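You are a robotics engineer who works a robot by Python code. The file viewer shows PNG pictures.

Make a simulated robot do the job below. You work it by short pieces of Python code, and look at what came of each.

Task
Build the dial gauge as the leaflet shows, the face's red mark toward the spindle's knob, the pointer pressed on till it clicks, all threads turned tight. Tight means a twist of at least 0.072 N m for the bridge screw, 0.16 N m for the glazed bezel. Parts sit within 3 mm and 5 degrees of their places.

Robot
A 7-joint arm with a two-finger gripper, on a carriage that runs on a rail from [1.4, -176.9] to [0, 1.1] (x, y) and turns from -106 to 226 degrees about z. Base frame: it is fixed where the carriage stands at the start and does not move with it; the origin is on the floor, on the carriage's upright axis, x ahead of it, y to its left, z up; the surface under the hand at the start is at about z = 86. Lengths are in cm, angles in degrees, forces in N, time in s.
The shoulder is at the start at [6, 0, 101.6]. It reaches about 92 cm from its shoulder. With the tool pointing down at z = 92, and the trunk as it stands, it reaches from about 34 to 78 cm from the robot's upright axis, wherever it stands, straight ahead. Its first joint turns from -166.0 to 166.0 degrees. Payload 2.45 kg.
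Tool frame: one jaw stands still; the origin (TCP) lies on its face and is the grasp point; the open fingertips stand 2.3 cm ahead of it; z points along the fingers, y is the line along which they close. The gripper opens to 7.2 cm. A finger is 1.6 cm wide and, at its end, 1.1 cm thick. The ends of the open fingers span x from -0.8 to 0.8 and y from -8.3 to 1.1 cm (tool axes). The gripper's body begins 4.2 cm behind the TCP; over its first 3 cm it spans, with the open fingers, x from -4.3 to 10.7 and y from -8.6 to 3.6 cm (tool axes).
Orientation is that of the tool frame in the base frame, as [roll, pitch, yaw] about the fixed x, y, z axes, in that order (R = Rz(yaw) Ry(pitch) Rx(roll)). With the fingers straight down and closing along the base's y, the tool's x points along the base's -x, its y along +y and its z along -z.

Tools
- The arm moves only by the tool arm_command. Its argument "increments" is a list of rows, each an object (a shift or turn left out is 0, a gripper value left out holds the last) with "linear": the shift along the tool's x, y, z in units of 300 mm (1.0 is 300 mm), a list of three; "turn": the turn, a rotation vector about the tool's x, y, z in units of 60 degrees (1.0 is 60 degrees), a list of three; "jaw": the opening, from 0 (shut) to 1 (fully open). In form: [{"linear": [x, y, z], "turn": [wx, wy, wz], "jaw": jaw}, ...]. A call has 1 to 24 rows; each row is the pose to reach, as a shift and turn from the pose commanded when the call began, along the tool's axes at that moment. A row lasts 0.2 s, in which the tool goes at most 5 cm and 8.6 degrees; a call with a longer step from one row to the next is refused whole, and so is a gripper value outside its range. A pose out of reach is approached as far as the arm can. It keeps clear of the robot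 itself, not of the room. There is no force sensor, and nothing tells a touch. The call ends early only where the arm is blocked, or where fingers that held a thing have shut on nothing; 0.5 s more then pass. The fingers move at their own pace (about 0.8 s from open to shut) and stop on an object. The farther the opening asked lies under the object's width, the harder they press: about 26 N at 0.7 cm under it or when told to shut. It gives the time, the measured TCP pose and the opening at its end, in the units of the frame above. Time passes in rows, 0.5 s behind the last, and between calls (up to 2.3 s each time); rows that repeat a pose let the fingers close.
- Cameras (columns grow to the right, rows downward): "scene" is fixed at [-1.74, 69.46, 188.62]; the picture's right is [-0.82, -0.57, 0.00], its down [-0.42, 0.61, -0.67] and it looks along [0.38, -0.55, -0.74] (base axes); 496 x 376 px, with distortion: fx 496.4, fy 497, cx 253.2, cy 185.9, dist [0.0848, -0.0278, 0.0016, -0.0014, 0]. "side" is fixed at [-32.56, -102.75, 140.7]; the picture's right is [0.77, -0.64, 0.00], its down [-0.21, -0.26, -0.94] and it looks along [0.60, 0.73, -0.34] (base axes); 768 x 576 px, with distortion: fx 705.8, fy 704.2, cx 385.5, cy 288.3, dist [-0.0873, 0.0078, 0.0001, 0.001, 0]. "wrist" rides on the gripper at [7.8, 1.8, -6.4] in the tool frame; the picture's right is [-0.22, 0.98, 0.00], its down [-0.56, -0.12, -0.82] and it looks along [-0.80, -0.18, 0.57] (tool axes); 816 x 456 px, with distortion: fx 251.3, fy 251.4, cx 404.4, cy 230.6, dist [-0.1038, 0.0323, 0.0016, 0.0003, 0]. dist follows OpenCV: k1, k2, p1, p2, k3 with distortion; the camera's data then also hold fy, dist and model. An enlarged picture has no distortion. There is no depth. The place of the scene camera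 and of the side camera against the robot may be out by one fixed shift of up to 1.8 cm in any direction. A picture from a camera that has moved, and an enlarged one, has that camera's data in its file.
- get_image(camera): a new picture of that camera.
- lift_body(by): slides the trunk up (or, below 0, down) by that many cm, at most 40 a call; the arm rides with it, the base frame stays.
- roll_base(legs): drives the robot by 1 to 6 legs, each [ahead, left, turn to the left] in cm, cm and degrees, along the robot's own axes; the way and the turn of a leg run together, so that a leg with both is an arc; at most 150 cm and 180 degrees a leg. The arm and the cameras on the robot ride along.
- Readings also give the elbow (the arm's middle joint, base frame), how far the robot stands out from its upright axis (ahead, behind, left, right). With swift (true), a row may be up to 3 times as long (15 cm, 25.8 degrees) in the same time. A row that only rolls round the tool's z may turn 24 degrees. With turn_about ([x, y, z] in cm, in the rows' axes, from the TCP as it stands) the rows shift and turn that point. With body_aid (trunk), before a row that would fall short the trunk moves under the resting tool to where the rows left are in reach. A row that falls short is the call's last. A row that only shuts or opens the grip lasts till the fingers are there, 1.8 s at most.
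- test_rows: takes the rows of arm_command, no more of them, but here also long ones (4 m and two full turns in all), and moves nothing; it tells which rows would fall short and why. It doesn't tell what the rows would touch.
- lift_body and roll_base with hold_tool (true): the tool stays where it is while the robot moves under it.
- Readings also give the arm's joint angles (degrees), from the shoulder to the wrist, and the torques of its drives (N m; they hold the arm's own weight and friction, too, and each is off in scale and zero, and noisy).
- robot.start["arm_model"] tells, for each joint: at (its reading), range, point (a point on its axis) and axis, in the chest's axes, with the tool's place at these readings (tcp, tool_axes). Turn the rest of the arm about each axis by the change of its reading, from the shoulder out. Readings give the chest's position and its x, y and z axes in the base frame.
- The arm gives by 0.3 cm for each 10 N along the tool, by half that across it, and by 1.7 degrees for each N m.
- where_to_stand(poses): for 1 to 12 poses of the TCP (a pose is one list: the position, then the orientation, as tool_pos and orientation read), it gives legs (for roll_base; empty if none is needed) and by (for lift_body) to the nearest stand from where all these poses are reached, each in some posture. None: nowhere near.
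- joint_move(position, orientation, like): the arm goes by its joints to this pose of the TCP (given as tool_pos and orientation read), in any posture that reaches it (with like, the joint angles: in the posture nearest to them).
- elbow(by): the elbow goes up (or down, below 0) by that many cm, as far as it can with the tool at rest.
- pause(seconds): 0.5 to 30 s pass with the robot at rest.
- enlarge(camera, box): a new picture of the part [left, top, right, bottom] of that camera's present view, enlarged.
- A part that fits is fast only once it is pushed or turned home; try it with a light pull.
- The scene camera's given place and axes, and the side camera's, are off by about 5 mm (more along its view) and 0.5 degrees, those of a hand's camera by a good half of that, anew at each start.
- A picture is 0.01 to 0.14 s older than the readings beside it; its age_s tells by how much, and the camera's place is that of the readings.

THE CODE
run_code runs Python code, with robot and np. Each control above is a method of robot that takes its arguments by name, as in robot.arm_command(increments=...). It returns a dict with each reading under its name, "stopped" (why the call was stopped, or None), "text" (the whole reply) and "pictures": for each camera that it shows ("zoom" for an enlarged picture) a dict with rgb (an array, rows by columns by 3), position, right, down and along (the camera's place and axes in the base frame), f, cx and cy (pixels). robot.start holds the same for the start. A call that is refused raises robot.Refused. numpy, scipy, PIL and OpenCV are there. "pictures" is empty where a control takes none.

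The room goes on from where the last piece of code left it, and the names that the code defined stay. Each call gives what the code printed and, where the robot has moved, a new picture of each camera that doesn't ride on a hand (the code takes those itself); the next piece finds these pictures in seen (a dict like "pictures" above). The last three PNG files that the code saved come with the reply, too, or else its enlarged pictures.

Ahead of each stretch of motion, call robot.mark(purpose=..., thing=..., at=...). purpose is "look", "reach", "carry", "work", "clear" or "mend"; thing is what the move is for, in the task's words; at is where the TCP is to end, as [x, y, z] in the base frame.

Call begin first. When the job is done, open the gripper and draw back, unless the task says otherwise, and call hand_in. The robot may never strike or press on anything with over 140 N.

Request:
begin()

```text
The code runs in /workdir/runs/start0.
clock: 0.0
tool_pos: [36.86, -42.99, 110.84]
orientation: [-180.0, 0.0, -180.0]
gripper_width: 7.19
joint angles: [58.8, 26.0, 6.6, 83.9, -27.1, 83.3, -75.8]
joint torques: [-0.1, -24.63, 1.03, -11.66, 0.01, -0.13, -0.04]
elbow: [17.39, -17.86, 136.34]
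trunk travel left (down, up): [-49.9, 9.1]
robot x, y, heading: [0.37, 0.07, -0.1]
stands out: [42.9, 22.8, 22.3, 198.0]
chest position: [-0.05, -0.07, 101.59]
chest axes: [[1.0, 0.0, 0.0], [0.0, 1.0, 0.0], [0.0, 0.0, 1.0]]
at 0 s; pictures: scene, side
```

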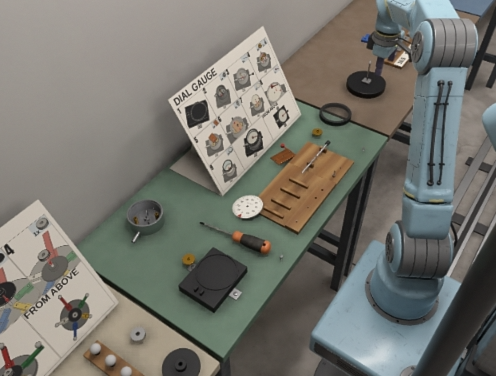

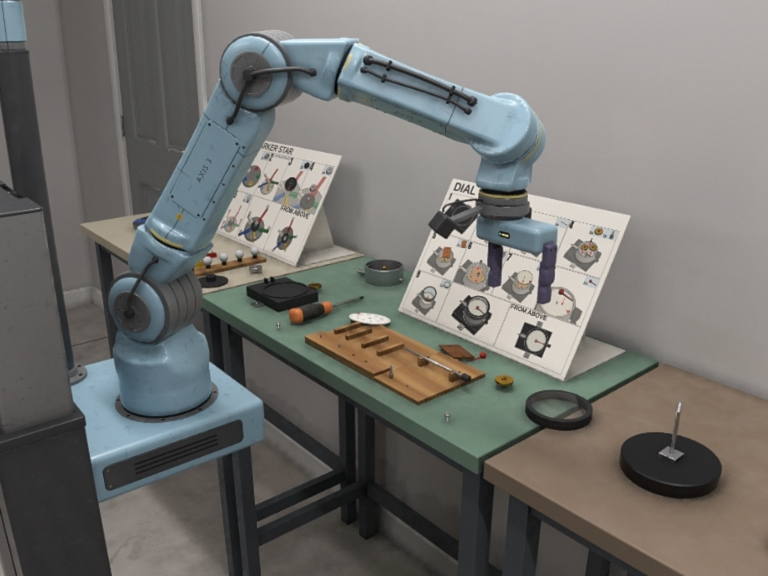

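```python
from PIL import Image
import cv2
print(robot.start.keys())
print(robot.start['arm_model'])
def save(p,name):
    Image.fromarray(np.asarray(p['rgb'] if isinstance(p,dict) else p).astype(np.uint8)).save(name)
r=robot.enlarge(camera='scene',box=[160,20,310,200])
print(r['text']); print({k:v for k,v in r['pictures']['zoom'].items() if k!='rgb'}, r['pictures']['zoom']['rgb'].shape)
save(r['pictures']['zoom'],'a.png')
r=robot.enlarge(camera='side',box=[390,170,640,390])
save(r['pictures']['zoom'],'b.png')
r=robot.get_image(camera='wrist')
print(r['text'],r['pictures'].keys())
save(r['pictures']['wrist'],'c.png')
```

```text
dict_keys(['stopped', 'text', 'clock', 'tool_pos', 'orientation', 'gripper_width', 'joint angles', 'joint torques', 'elbow', 'trunk travel left (down, up)', 'robot x, y, heading', 'stands out', 'chest position', 'chest axes', 'pictures', 'arm_model'])
{'at': [58.78, 26.0, 6.62, 83.94, -27.06, 83.28, -75.75], 'range': [[-164.0, 164.0], [-84.0, 118.0], [-147.0, 147.0], [2.0, 147.0], [-164.0, 164.0], [-164.0, 164.0], [-172.0, 172.0]], 'point': [[6.0, 0.0, -16.84], [6.0, 0.0, 0.0], [8.77, -4.56, 10.94], [17.37, -17.91, 34.81], [24.05, -26.72, 34.91], [36.88, -43.01, 27.46], [36.88, -43.02, 20.46]], 'axis': [[0.0, 0.0, -1.0], [0.8552, 0.5183, 0.0], [0.2272, -0.3748, 0.8988], [0.7957, 0.6035, 0.0505], [0.5823, -0.7394, -0.338], [0.8393, 0.2131, -0.5002], [-0.0001, 0.0, -1.0]], 'slides': [False, False, False, False, False, False, False], 'tcp': [36.88, -43.02, 9.3], 'tool_axes': [[-1.0, 0.0, 0.0001], [0.0, 1.0, 0.0], [-0.0001, 0.0, -1.0]]}
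2.10 times; it has an f, cx and cy of its own
{'position': array([ -1.74,  69.46, 188.62]), 'right': array([-0.8214, -0.5704,  0.    ]), 'down': array([-0.4222,  0.608 , -0.6724]), 'along': array([ 0.3835, -0.5523, -0.7402]), 'f': 1042.9, 'cx': 285.8, 'cy': 345.5, 'age_s': 0.032} (375, 496, 3)
taken dict_keys(['wrist'])
at 0 s; pictures: a.png, b.png, c.png
```

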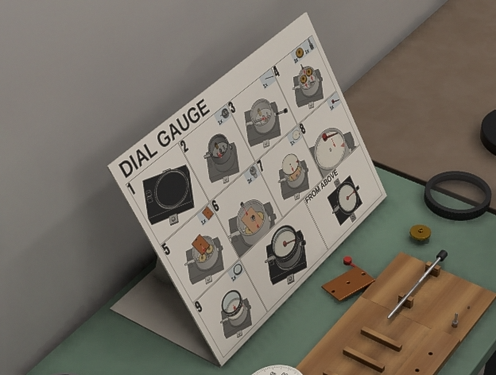

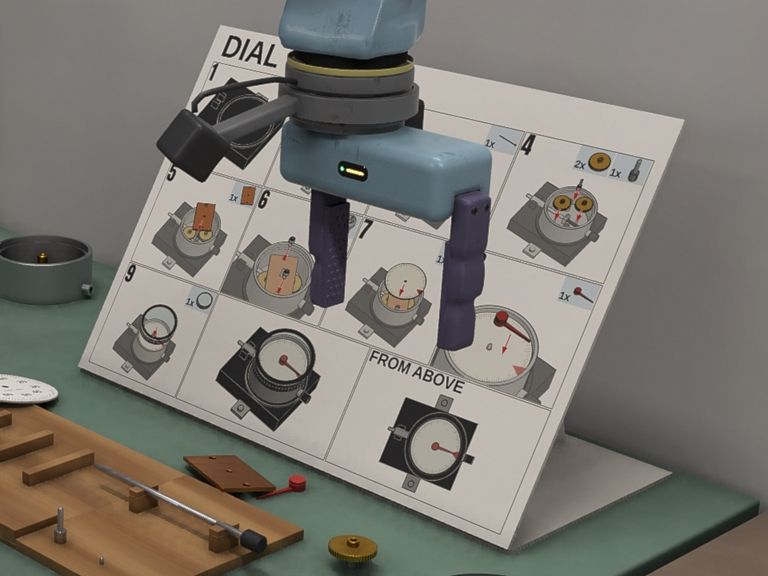

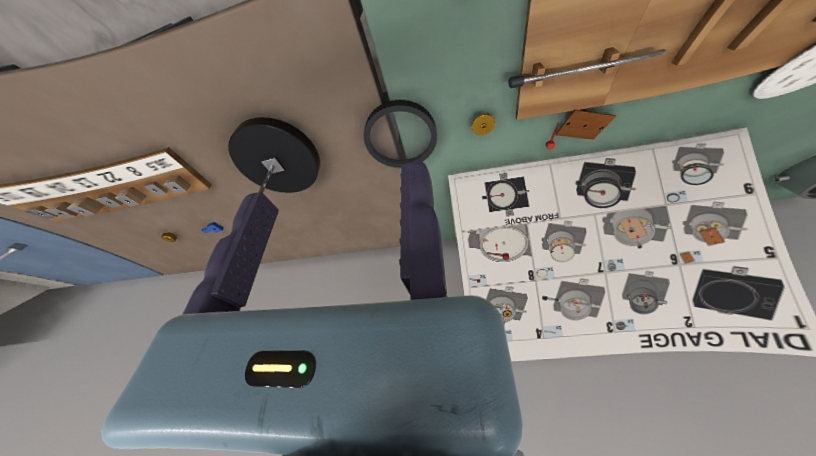

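```python
def zoom(cam,box,name=None,rot=False,scale=None):
    r=robot.enlarge(camera=cam,box=[int(b) for b in box])
    p=r['pictures']['zoom']
    if name:
        im=p['rgb']
        if rot: im=im[::-1,::-1]
        if scale: im=cv2.resize(np.ascontiguousarray(im),None,fx=scale,fy=scale,interpolation=cv2.INTER_CUBIC)
        save(im,name)
    return p
p=zoom('wrist',[610,255,800,340],'a.png',True,1.5)
p=zoom('wrist',[480,260,630,345],'b.png',True,1.5)
p=zoom('wrist',[595,195,770,280],'c.png',True,1.5)
```

```text
at 0 s; pictures: a.png, b.png, c.png
```

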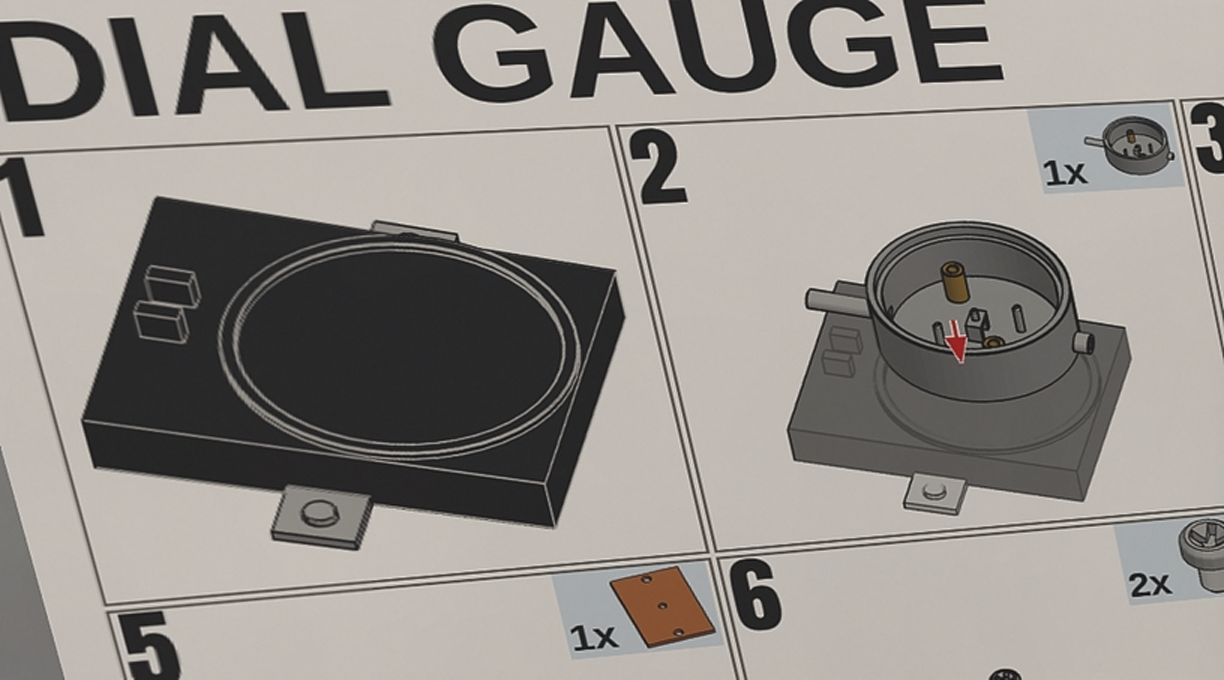

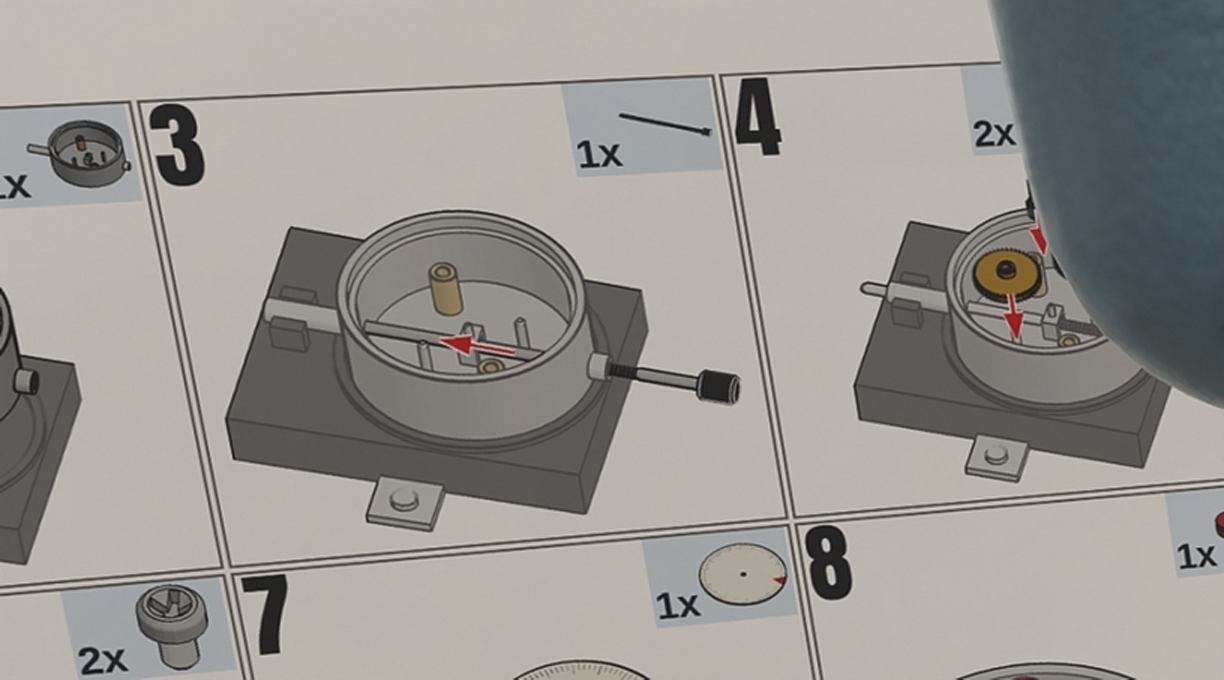

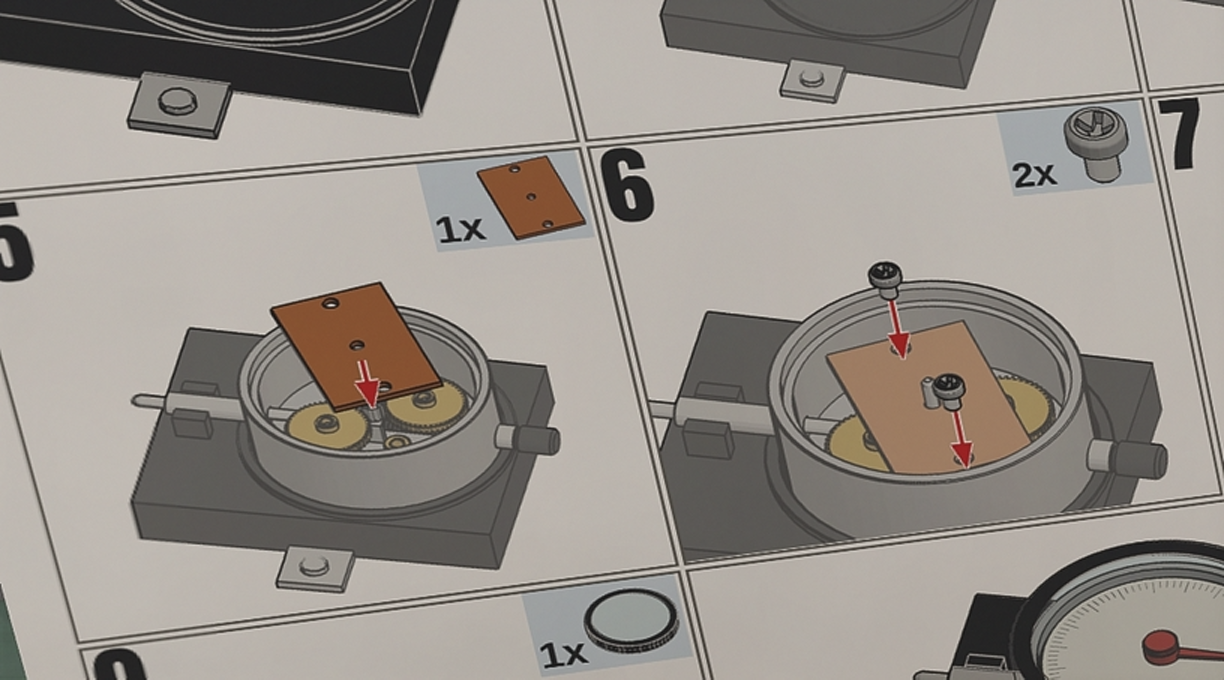

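```python
p=zoom('wrist',[455,205,610,295],'a.png',True,1.5)
p=zoom('wrist',[545,130,760,215],'b.png',True,1.5)
p=zoom('side',[550,212,625,282],'c.png',False,1.3)
```

```text
at 0 s; pictures: a.png, b.png, c.png
```

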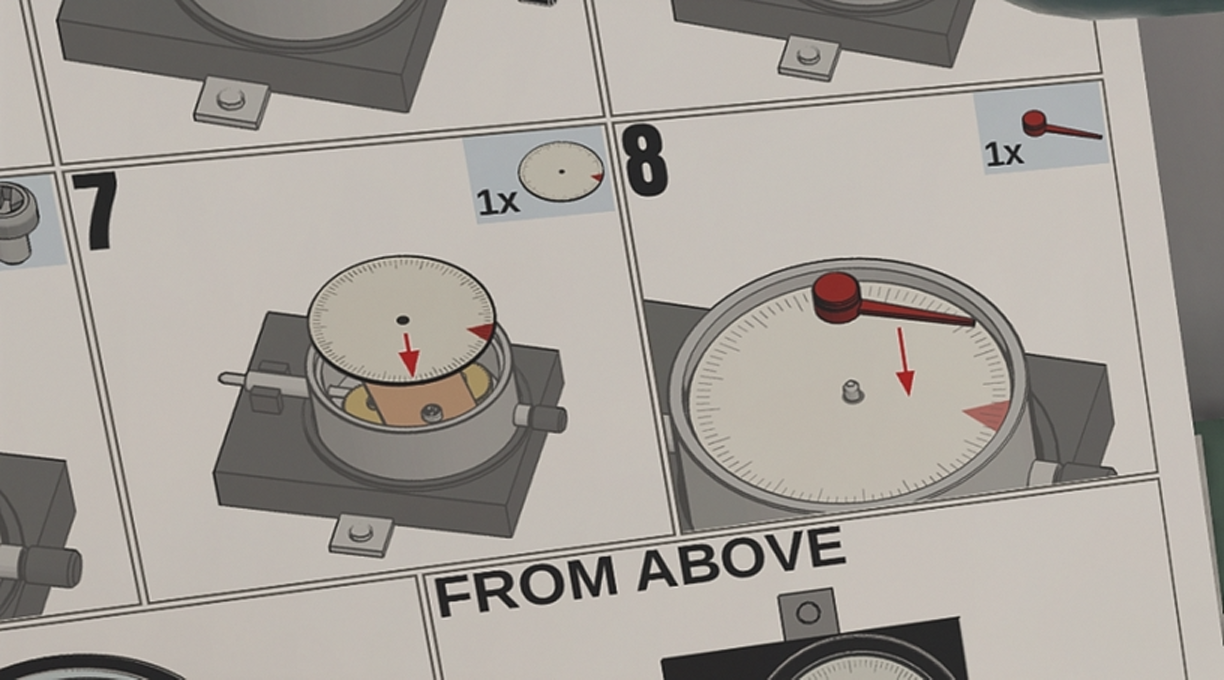

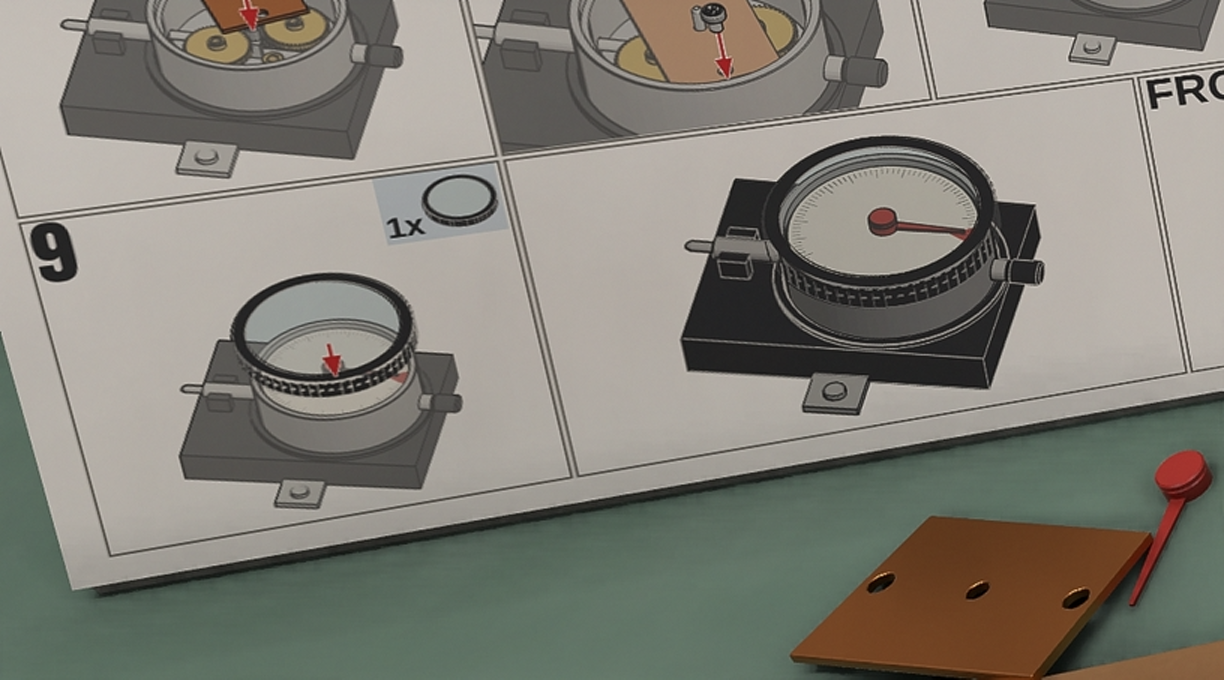

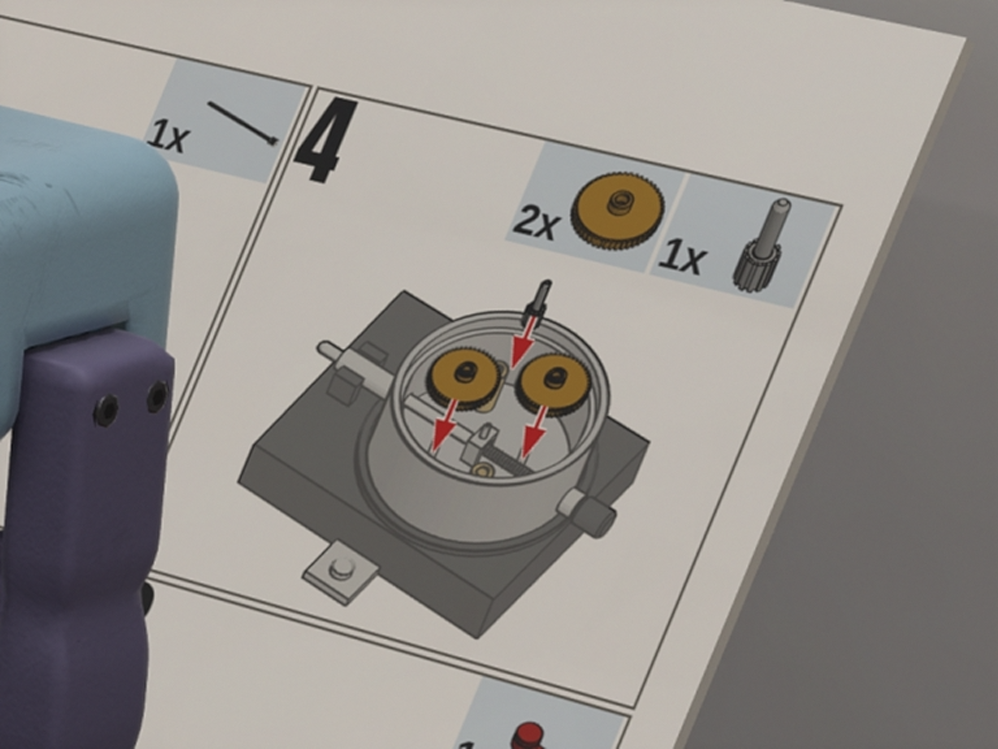

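```python
p=zoom('wrist',[450,165,560,228],'a.png',True,1.5)
p=zoom('side',[235,250,420,345],'b.png',False,1.5)
p=zoom('side',[345,320,525,430],'c.png',False,1.5)
```

```text
at 0 s; pictures: a.png, b.png, c.png
```

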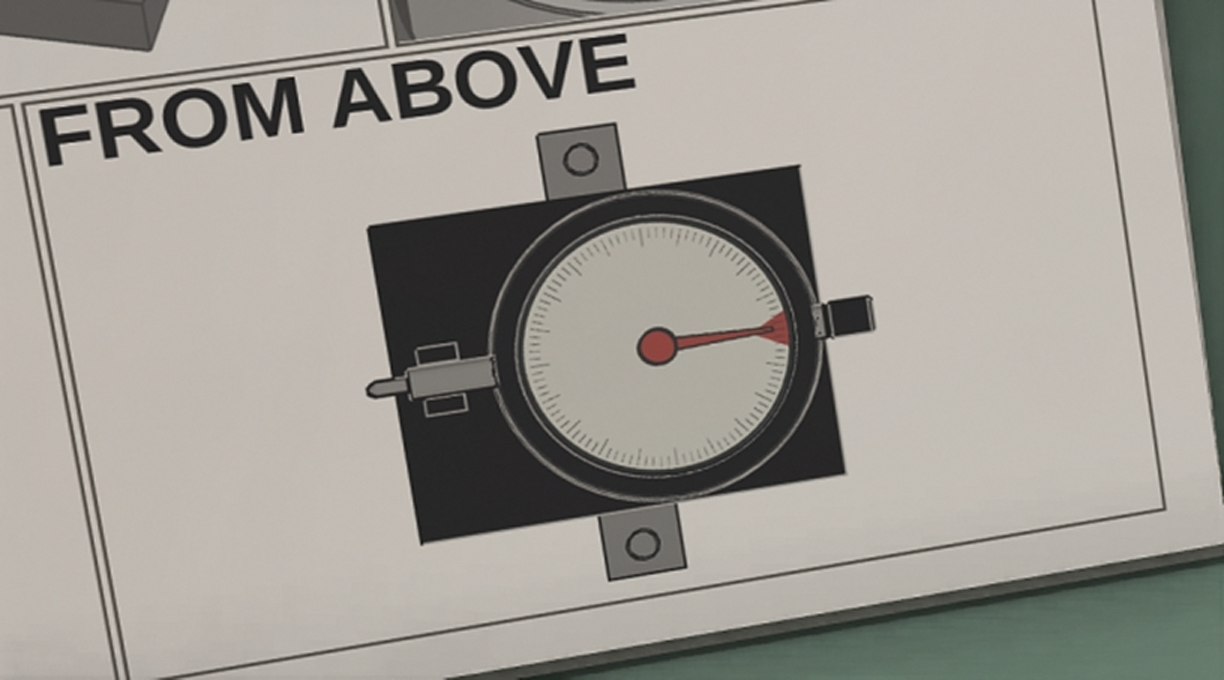

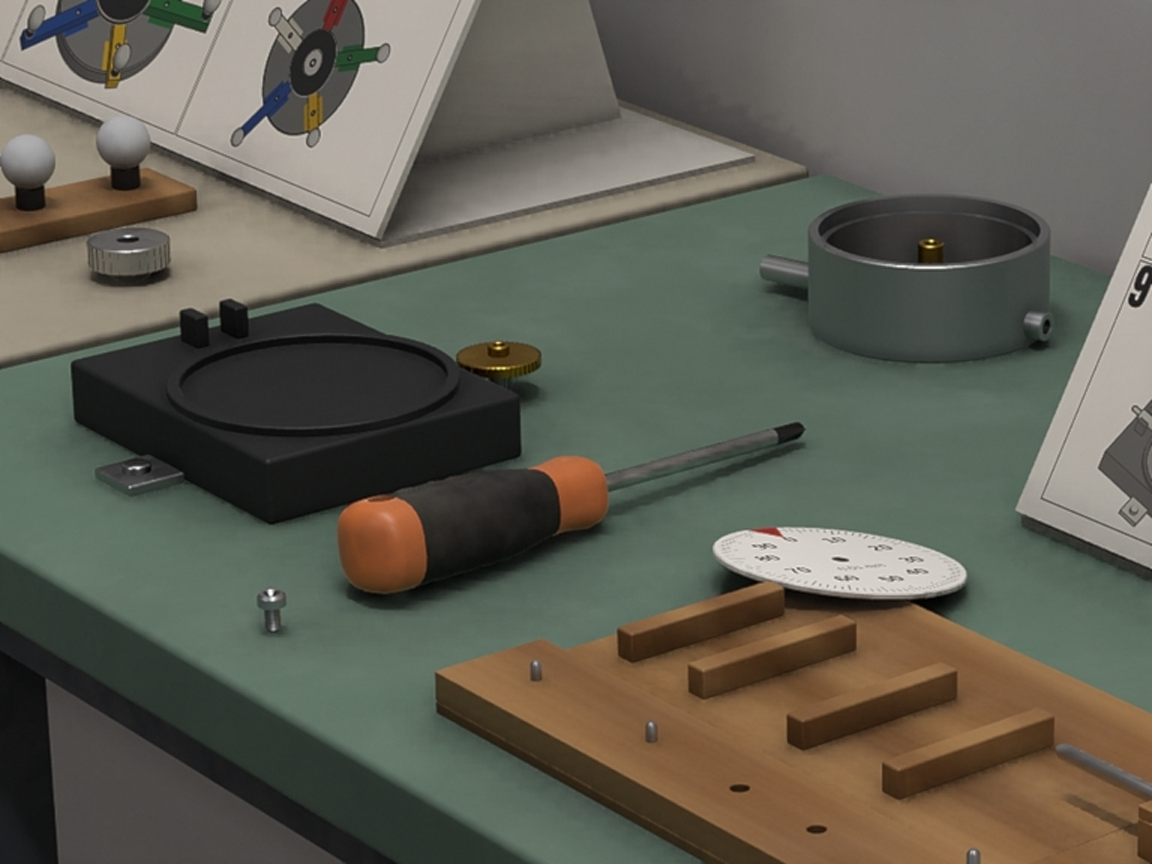

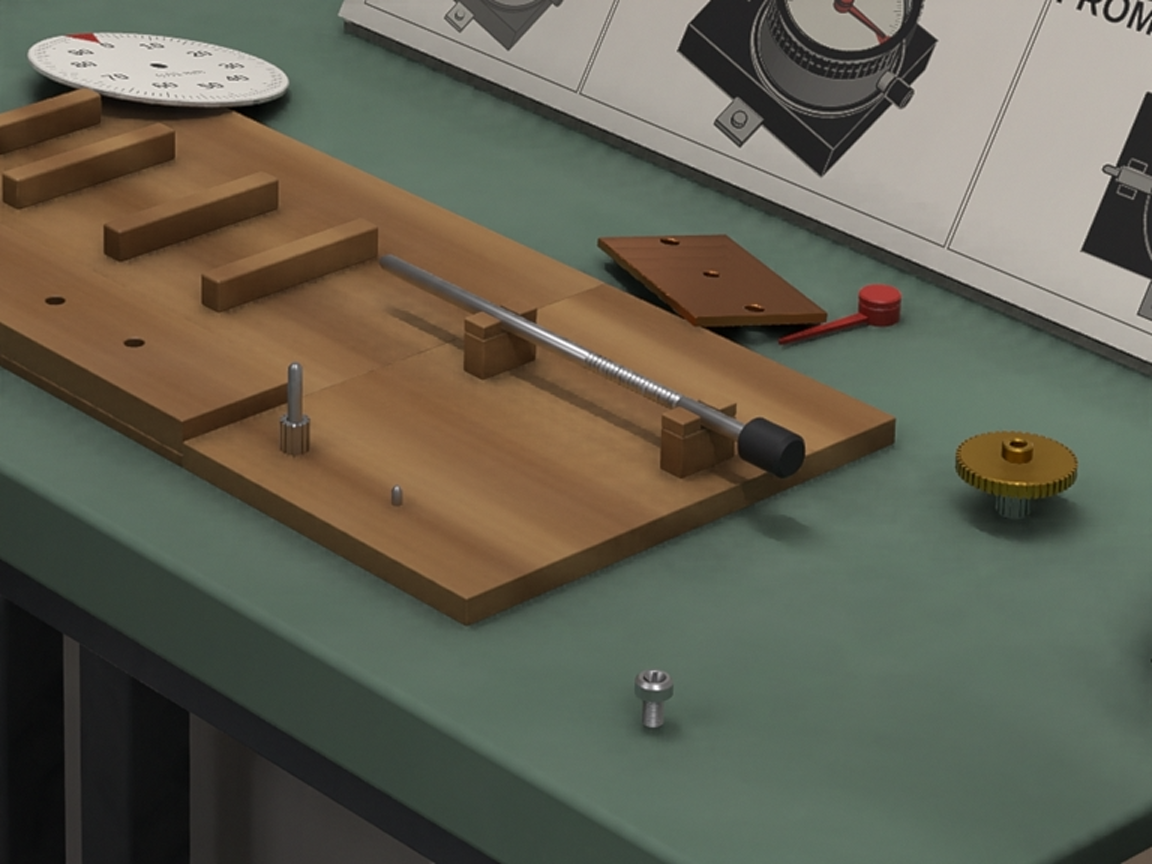

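```python
P={}
P['sc1']=zoom('scene',[115,190,195,250],'a.png',False,2)
P['sc2']=zoom('scene',[170,240,260,315],'b.png',False,2)
P['sc3']=zoom('scene',[195,188,295,268],'c.png',False,2)
```

```text
at 0 s; pictures: a.png, b.png, c.png
```

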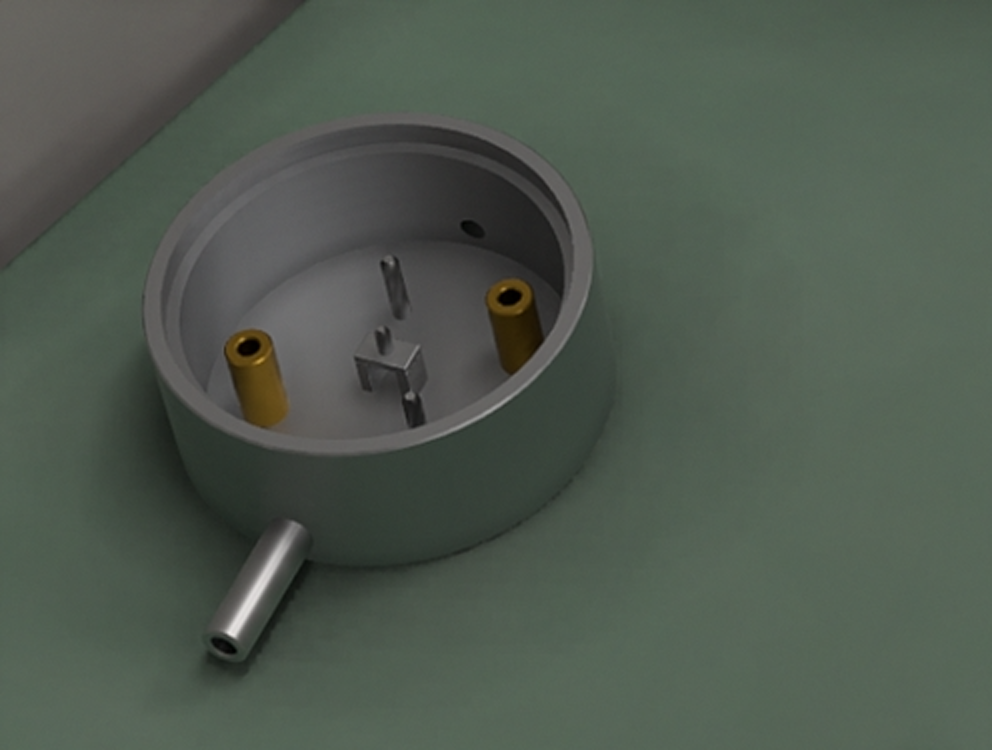

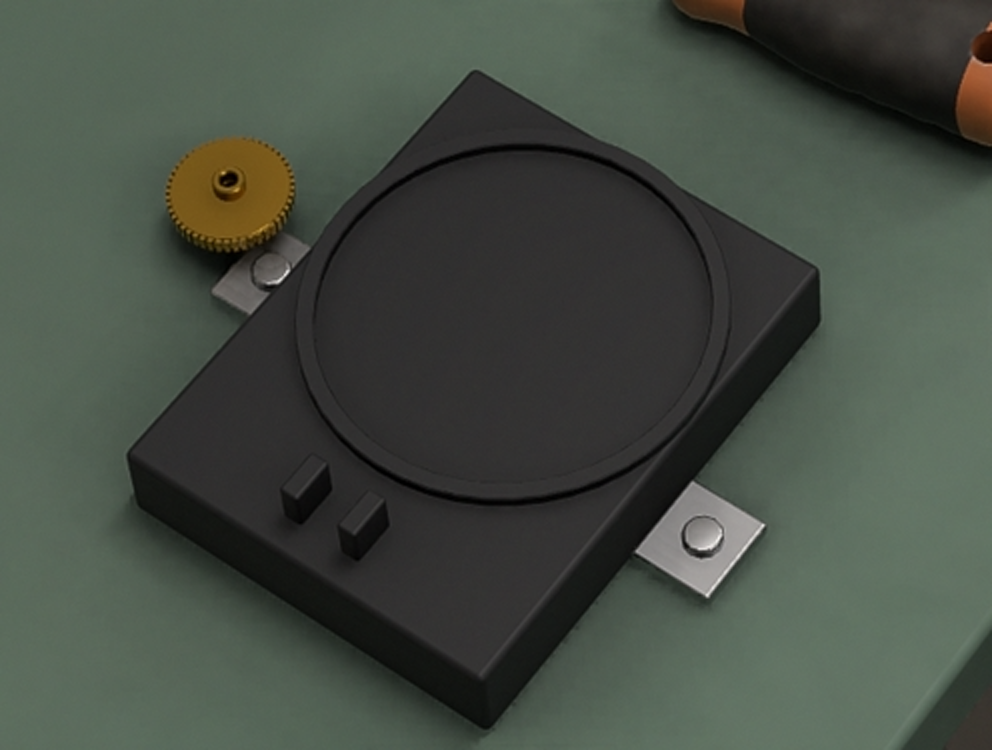

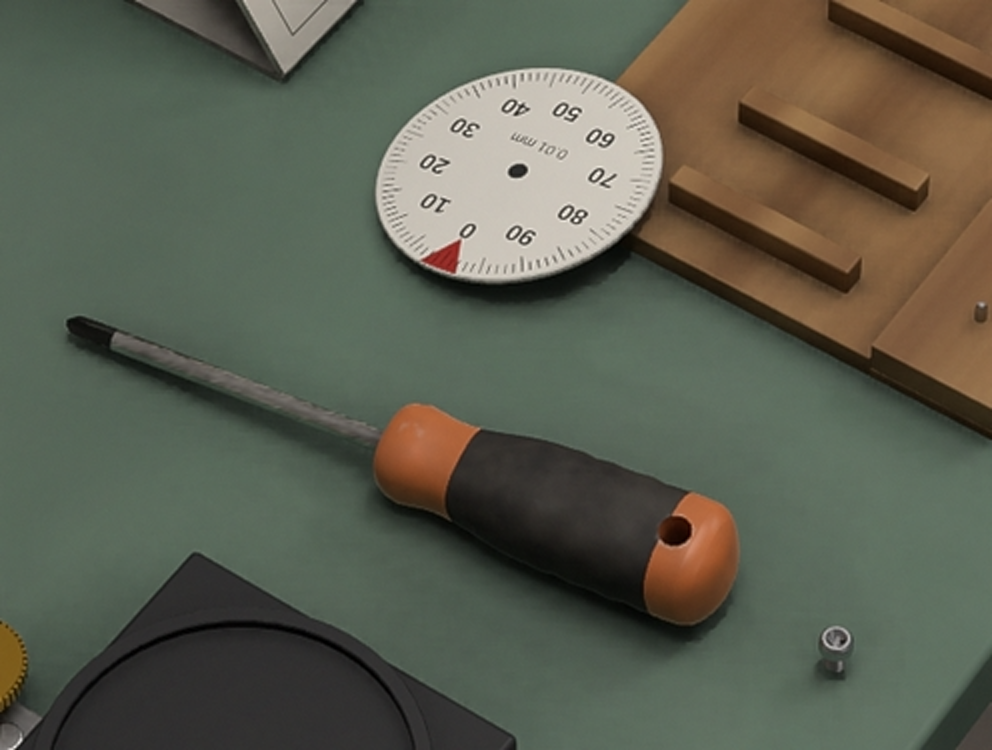

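```python
P['sc4']=zoom('scene',[265,125,365,200],'a.png',False,2)
P['sc5']=zoom('scene',[300,92,385,155],'b.png',False,2)
P['sd3']=zoom('side',[485,360,605,445],'c.png',False,1.5)
```

```text
at 0 s; pictures: a.png, b.png, c.png
```

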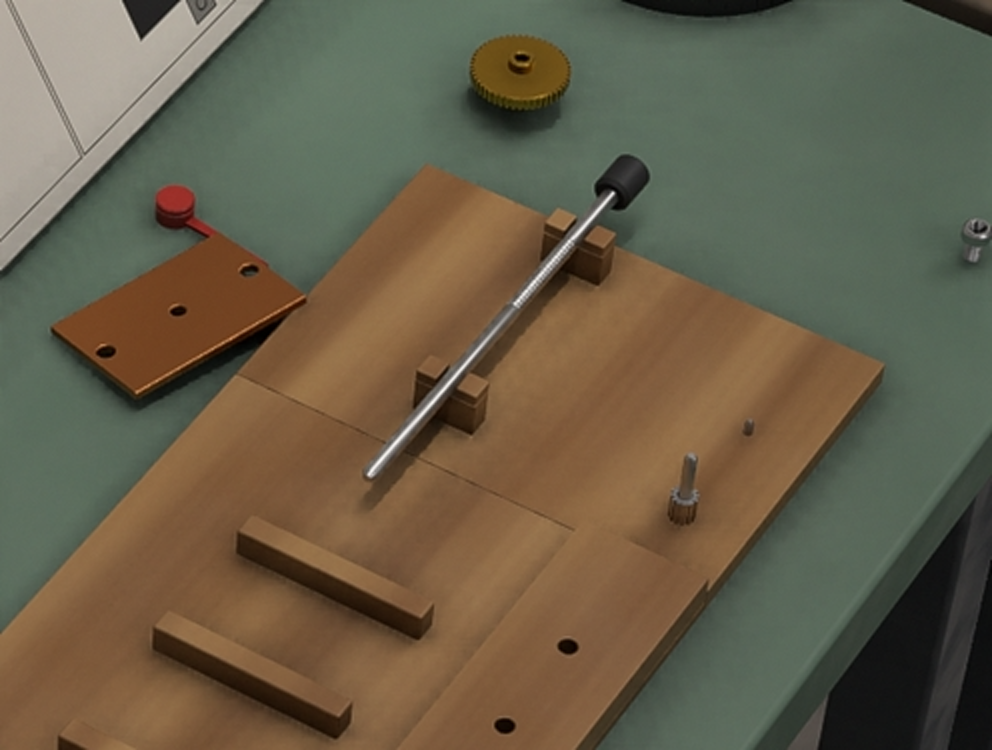

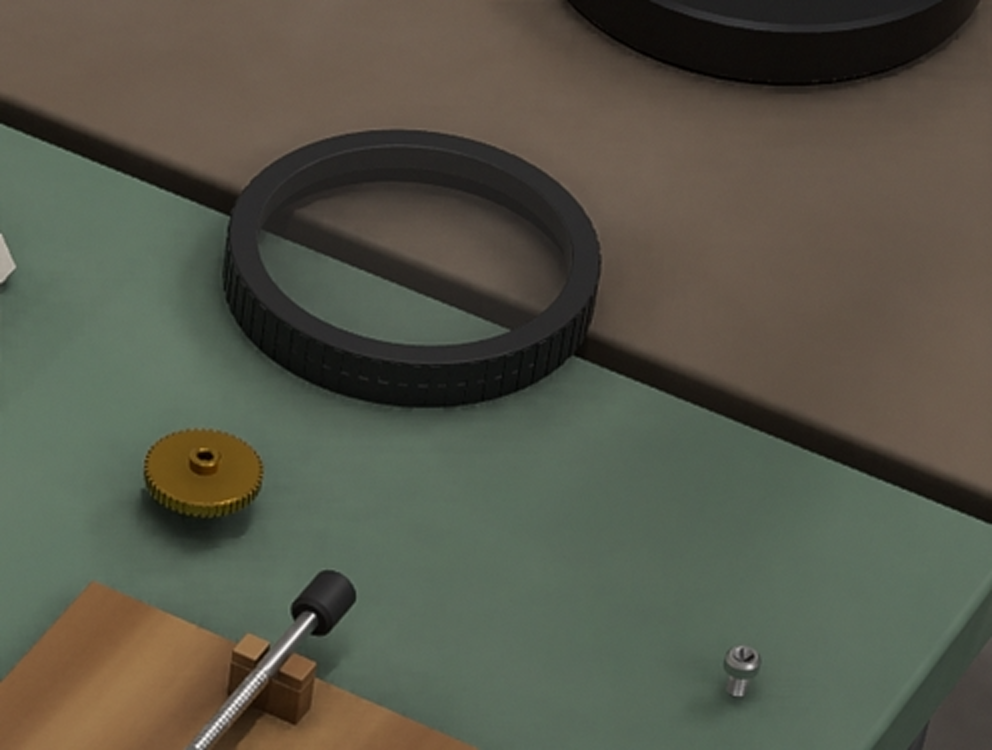

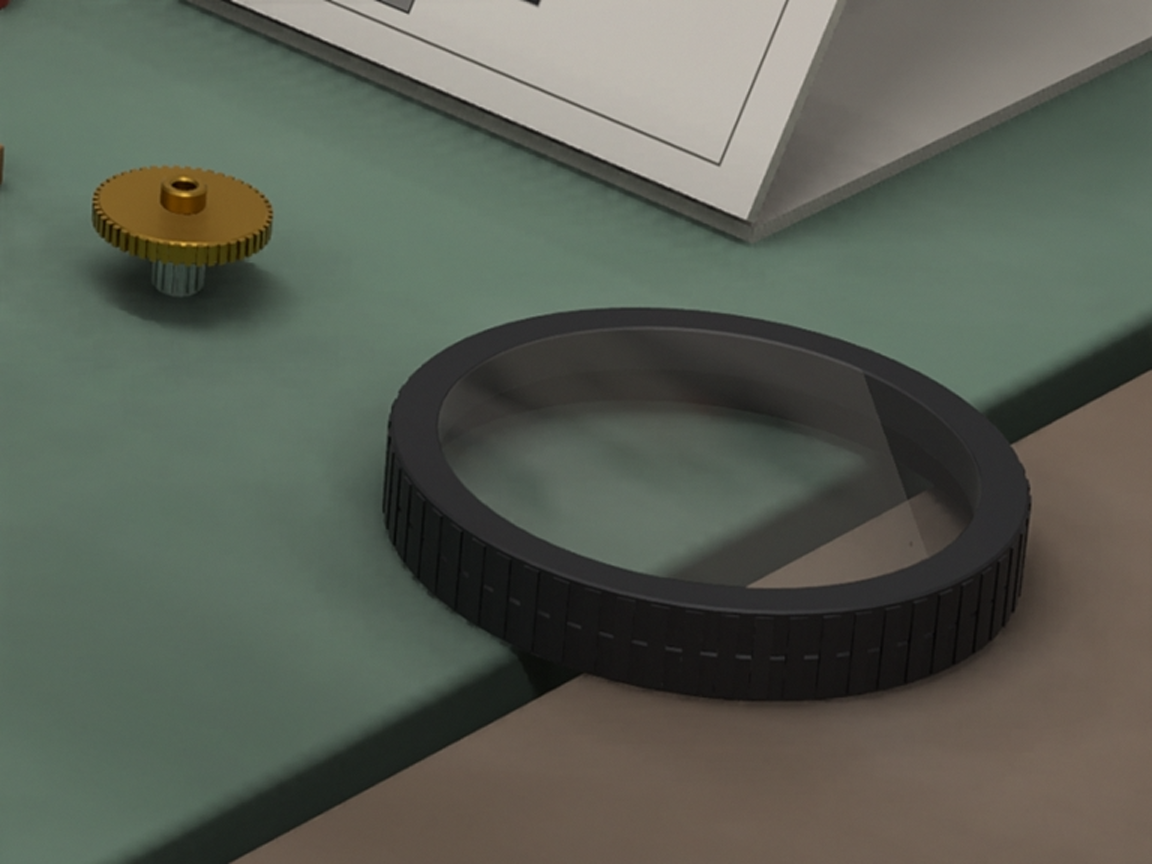

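```python
from scipy.spatial.transform import Rotation as Rot, Slerp
from scipy.optimize import least_squares
np.set_printoptions(precision=3,suppress=True,linewidth=150)
P['sd1']=zoom('side',[235,250,420,345])
P['sd2']=zoom('side',[345,320,525,430])
P['w1']=zoom('wrist',[460,50,640,155],'a.png',False,1.5)
P['w2']=zoom('wrist',[345,90,505,180],'b.png',False,1.5)
P['w3']=zoom('wrist',[640,0,816,140],'c.png',False,1.5)
for k,p in P.items(): print(k,{a:b for a,b in p.items() if a!='rgb'},p['rgb'].shape)
def ray(p,uv,s=1):
    u=(uv[0]+.5)/s-.5; v=(uv[1]+.5)/s-.5
    d=p['right']*(u-p['cx'])/p['f']+p['down']*(v-p['cy'])/p['f']+p['along']
    return np.array(p['position'],float),d/np.linalg.norm(d)
def tri(rays):
    A=np.zeros((3,3));b=np.zeros(3)
    for o,d in rays:
        M=np.eye(3)-np.outer(d,d);A+=M;b+=M@o
    x=np.linalg.solve(A,b)
    return x,[round(float(np.linalg.norm(np.cross(x-o,d))),3) for o,d in rays]
def onz(r,z):
    o,d=r; return o+d*(z-o[2])/d[2]
print(tri([ray(P['sc4'],(521,58),2),ray(P['sd2'],(1018,443),1.5)]))
print(tri([ray(P['sc2'],(228,178),2),ray(P['sd1'],(498,344),1.5)]))
```

```text
sc1 {'position': array([ -1.74,  69.46, 188.62]), 'right': array([-0.821, -0.57 ,  0.   ]), 'down': array([-0.422,  0.608, -0.672]), 'along': array([ 0.384, -0.552, -0.74 ]), 'f': 3107.9, 'cx': 858.8, 'cy': -24.6, 'age_s': 0.032} (375, 496, 3)
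sc2 {'position': array([ -1.74,  69.46, 188.62]), 'right': array([-0.821, -0.57 ,  0.   ]), 'down': array([-0.422,  0.608, -0.672]), 'along': array([ 0.384, -0.552, -0.74 ]), 'f': 2507.1, 'cx': 439.9, 'cy': -271.9, 'age_s': 0.032} (375, 496, 3)
sc3 {'position': array([ -1.74,  69.46, 188.62]), 'right': array([-0.821, -0.57 ,  0.   ]), 'down': array([-0.422,  0.608, -0.672]), 'along': array([ 0.384, -0.552, -0.74 ]), 'f': 2336.8, 'cx': 286.3, 'cy': -9.9, 'age_s': 0.032} (375, 496, 3)
sc4 {'position': array([ -1.74,  69.46, 188.62]), 'right': array([-0.821, -0.57 ,  0.   ]), 'down': array([-0.422,  0.608, -0.672]), 'along': array([ 0.384, -0.552, -0.74 ]), 'f': 2470.0, 'cx': -58.8, 'cy': 303.8, 'age_s': 0.032} (375, 496, 3)
sc5 {'position': array([ -1.74,  69.46, 188.62]), 'right': array([-0.821, -0.57 ,  0.   ]), 'down': array([-0.422,  0.608, -0.672]), 'along': array([ 0.384, -0.552, -0.74 ]), 'f': 2914.6, 'cx': -274.5, 'cy': 552.3, 'age_s': 0.032} (375, 496, 3)
sd3 {'position': array([ -32.56, -102.75,  140.7 ]), 'right': array([ 0.771, -0.637,  0.   ]), 'down': array([-0.213, -0.258, -0.942]), 'along': array([ 0.6  ,  0.726, -0.335]), 'f': 4427.4, 'cx': -625.5, 'cy': -436.5, 'age_s': 0.024} (576, 768, 3)
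sd1 {'position': array([ -32.56, -102.75,  140.7 ]), 'right': array([ 0.771, -0.637,  0.   ]), 'down': array([-0.213, -0.258, -0.942]), 'along': array([ 0.6  ,  0.726, -0.335]), 'f': 2916.9, 'cx': 625.3, 'cy': 249.7, 'age_s': 0.024} (576, 768, 3)
sd2 {'position': array([ -32.56, -102.75,  140.7 ]), 'right': array([ 0.771, -0.637,  0.   ]), 'down': array([-0.213, -0.258, -0.942]), 'along': array([ 0.6  ,  0.726, -0.335]), 'f': 2994.2, 'cx': 172.5, 'cy': -82.7, 'age_s': 0.024} (576, 768, 3)
w1 {'position': array([ 29.  , -41.34, 117.51]), 'right': array([0.217, 0.976, 0.   ]), 'down': array([ 0.561, -0.125,  0.818]), 'along': array([ 0.799, -0.177, -0.575]), 'f': 938.0, 'cx': -177.9, 'cy': 739.2, 'age_s': 0.043} (453, 816, 3)
w2 {'position': array([ 29.  , -41.34, 117.51]), 'right': array([0.217, 0.976, 0.   ]), 'down': array([ 0.561, -0.125,  0.818]), 'along': array([ 0.799, -0.177, -0.575]), 'f': 1175.2, 'cx': 305.5, 'cy': 690.6, 'age_s': 0.043} (453, 816, 3)
w3 {'position': array([ 29.  , -41.34, 117.51]), 'right': array([0.217, 0.976, 0.   ]), 'down': array([ 0.561, -0.125,  0.818]), 'along': array([ 0.799, -0.177, -0.575]), 'f': 722.8, 'cx': -566.3, 'cy': 723.1, 'age_s': 0.043} (453, 816, 3)
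(array([ 47.623, -35.518,  88.409]), [0.497, 0.497])
(array([49.998, 22.57 , 88.587]), [0.364, 0.364])
at 0 s; pictures: a.png, b.png, c.png
```

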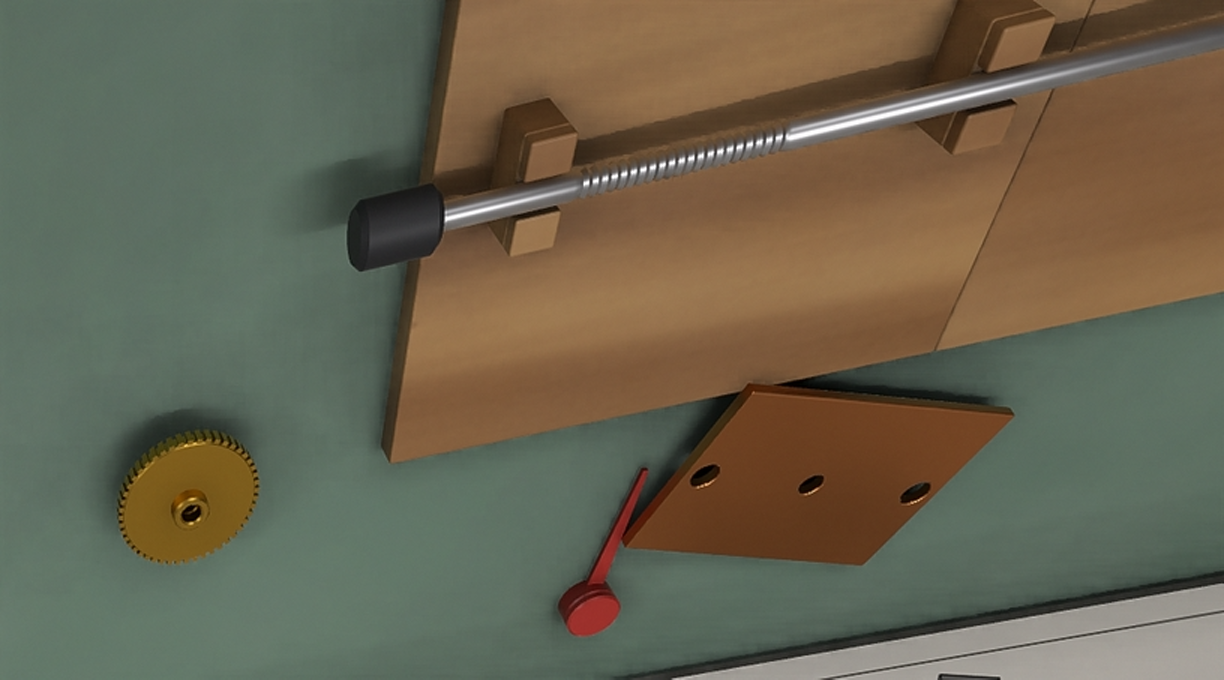

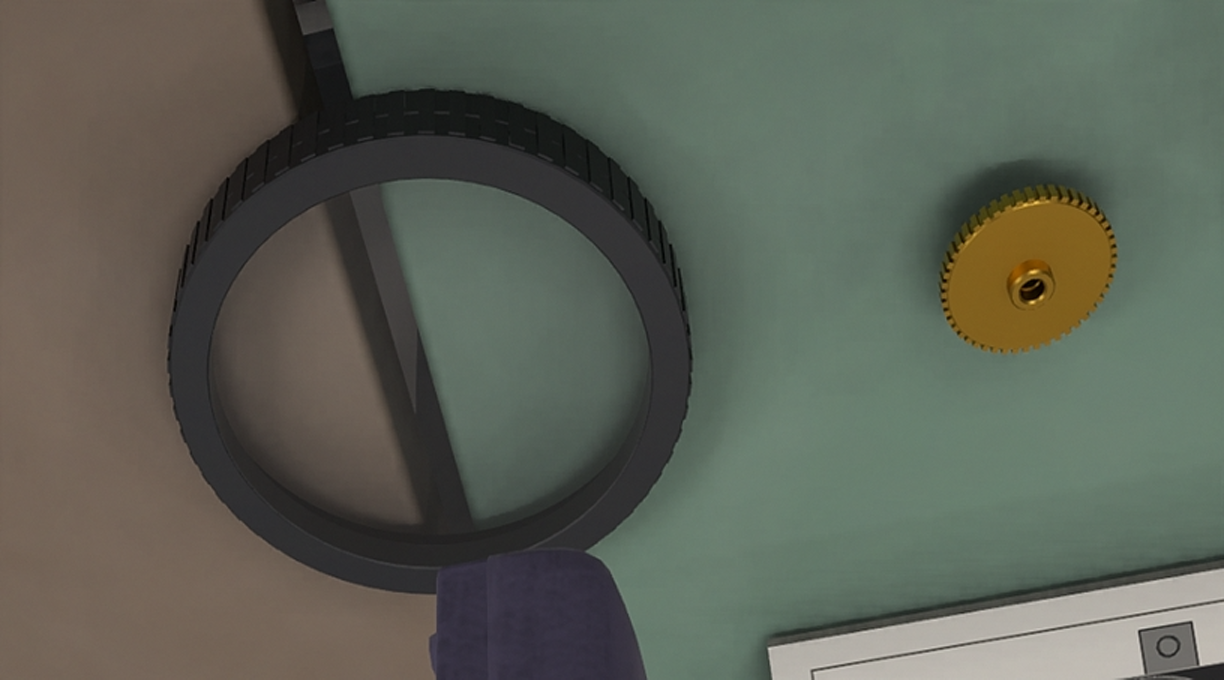

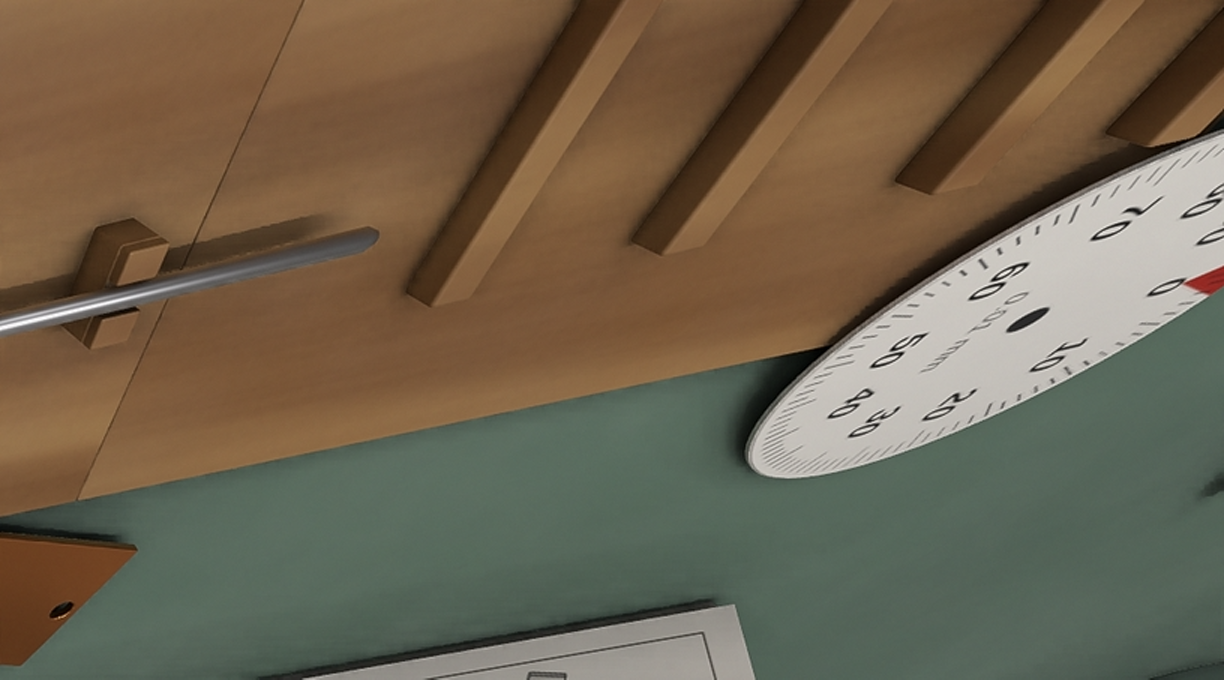

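```python
pts={
'gearB':[('sc4',(521,58),2),('sd2',(1018,443),1.5),('w1',(191,513),1.5)],
'br_c':[('sc4',(178,310),2),('sd2',(711,273),1.5),('w1',(811,485),1.5)],
'br_h1':[('sc4',(248,270),2),('sd2',(755,307),1.5),('w1',(705,476),1.5)],
'br_h2':[('sc4',(106,351),2),('sd2',(669,241),1.5),('w1',(915,493),1.5)],
'ptr':[('sc4',(175,198),2),('sd2',(880,293),1.5),('w1',(592,614),1.5)],
'tray1':[('sc4',(428,164),2),('sd2',(895,420),1.5),('w1',(392,462),1.5)],
'face':[('sc3',(517,170),2),('sd2',(158,65),1.5),('w3',(1027,320),1.5)],
'gearA':[('sc2',(228,178),2),('sd1',(498,344),1.5)],
'scrB':[('sc5',(743,655),2),('sd2',(654,678),1.5)],
'scrA':[('sc3',(836,637),2),('sd1',(271,594),1.5)],
'pin':[('sc4',(691,456),2),('sd2',(294,365),1.5)],
'b1':[('sc2',(819,269),2),('sd1',(270,461),1.5)],
'b2':[('sc2',(476,70),2),('sd1',(520,396),1.5)],
'b3':[('sc2',(128,455),2),('sd1',(317,304),1.5)],
'b4':[('sc2',(485,679),2),('sd1',(73,362),1.5)],
'sdtip':[('sc3',(67,323),2),('sd1',(805,429),1.5)],
}
for k,v in pts.items():
    print(k,*tri([ray(P[a],b,c) for a,b,c in v]))
def circ(p,uvs,s,z):
    X=np.array([onz(ray(p,u,s),z)[:2] for u in uvs])
    A=np.c_[2*X,np.ones(len(X))];b=(X**2).sum(1)
    c=np.linalg.lstsq(A,b,rcond=None)[0];r=np.sqrt(c[2]+c[0]**2+c[1]**2)
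    return c[:2],r,np.linalg.norm(X-c[:2],axis=1)-r
print('bezel',circ(P['w2'],[(170,360),(430,135),(692,365),(400,592),(250,517),(620,520)],1.5,88))
print('bezel',circ(P['sc5'],[(230,225),(400,129),(600,262),(430,362)],2,88))
print('case',circ(P['sc1'],[(144,305),(400,114),(595,262),(335,456)],2,90))
print('face',circ(P['sc3'],[(376,192),(540,68),(663,160),(495,283)],2,87.3))
```

```text
gearB [ 47.976 -35.402  88.586] [0.855, 0.206, 0.703]
br_c [ 51.252 -21.302  87.315] [0.8, 0.151, 0.653]
br_h1 [ 50.414 -23.815  87.423] [0.808, 0.164, 0.648]
br_h2 [ 52.11  -18.776  87.173] [0.78, 0.147, 0.645]
ptr [ 53.855 -25.295  87.366] [0.778, 0.181, 0.603]
tray1 [ 48.466 -30.836  87.368] [0.842, 0.163, 0.738]
face [48.651  0.455 87.433] [0.71, 0.246, 0.624]
gearA [49.998 22.57  88.587] [0.364, 0.364]
scrB [ 33.008 -37.29   87.762] [0.462, 0.462]
scrA [32.172  9.027 87.864] [0.352, 0.352]
pin [ 34.719 -22.223  89.703] [0.43, 0.43]
b1 [36.862 16.77  88.912] [0.416, 0.416]
b2 [46.983 16.825 88.853] [0.412, 0.412]
b3 [46.885 29.835 88.892] [0.378, 0.378]
b4 [36.699 29.712 88.971] [0.368, 0.368]
sdtip [55.56  11.778 87.014] [0.439, 0.439]
bezel (array([ 48.9  , -46.258]), np.float64(4.923170820096428), array([ 0.056, -0.011,  0.013,  0.084, -0.11 , -0.034]))
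bezel (array([ 46.979, -46.184]), np.float64(4.928207733007671), array([ 0.03, -0.03,  0.03, -0.03]))
case (array([66.801, 19.077]), np.float64(4.534052984802419), array([ 0.029, -0.029,  0.029, -0.03 ]))
face (array([47.801,  0.764]), np.float64(4.042713380968854), array([ 0.046, -0.045,  0.045, -0.047]))
at 0 s; pictures: none, as the robot has not moved
```

```python
P['sdf']=zoom('side',[465,225,585,315],'a.png',False,1.5)
P['wf']=zoom('wrist',[345,145,485,225],'b.png',False,1.5)
P['scf']=zoom('scene',[345,20,428,82],'c.png',False,2)
```

```text
at 0 s; pictures: a.png, b.png, c.png
```

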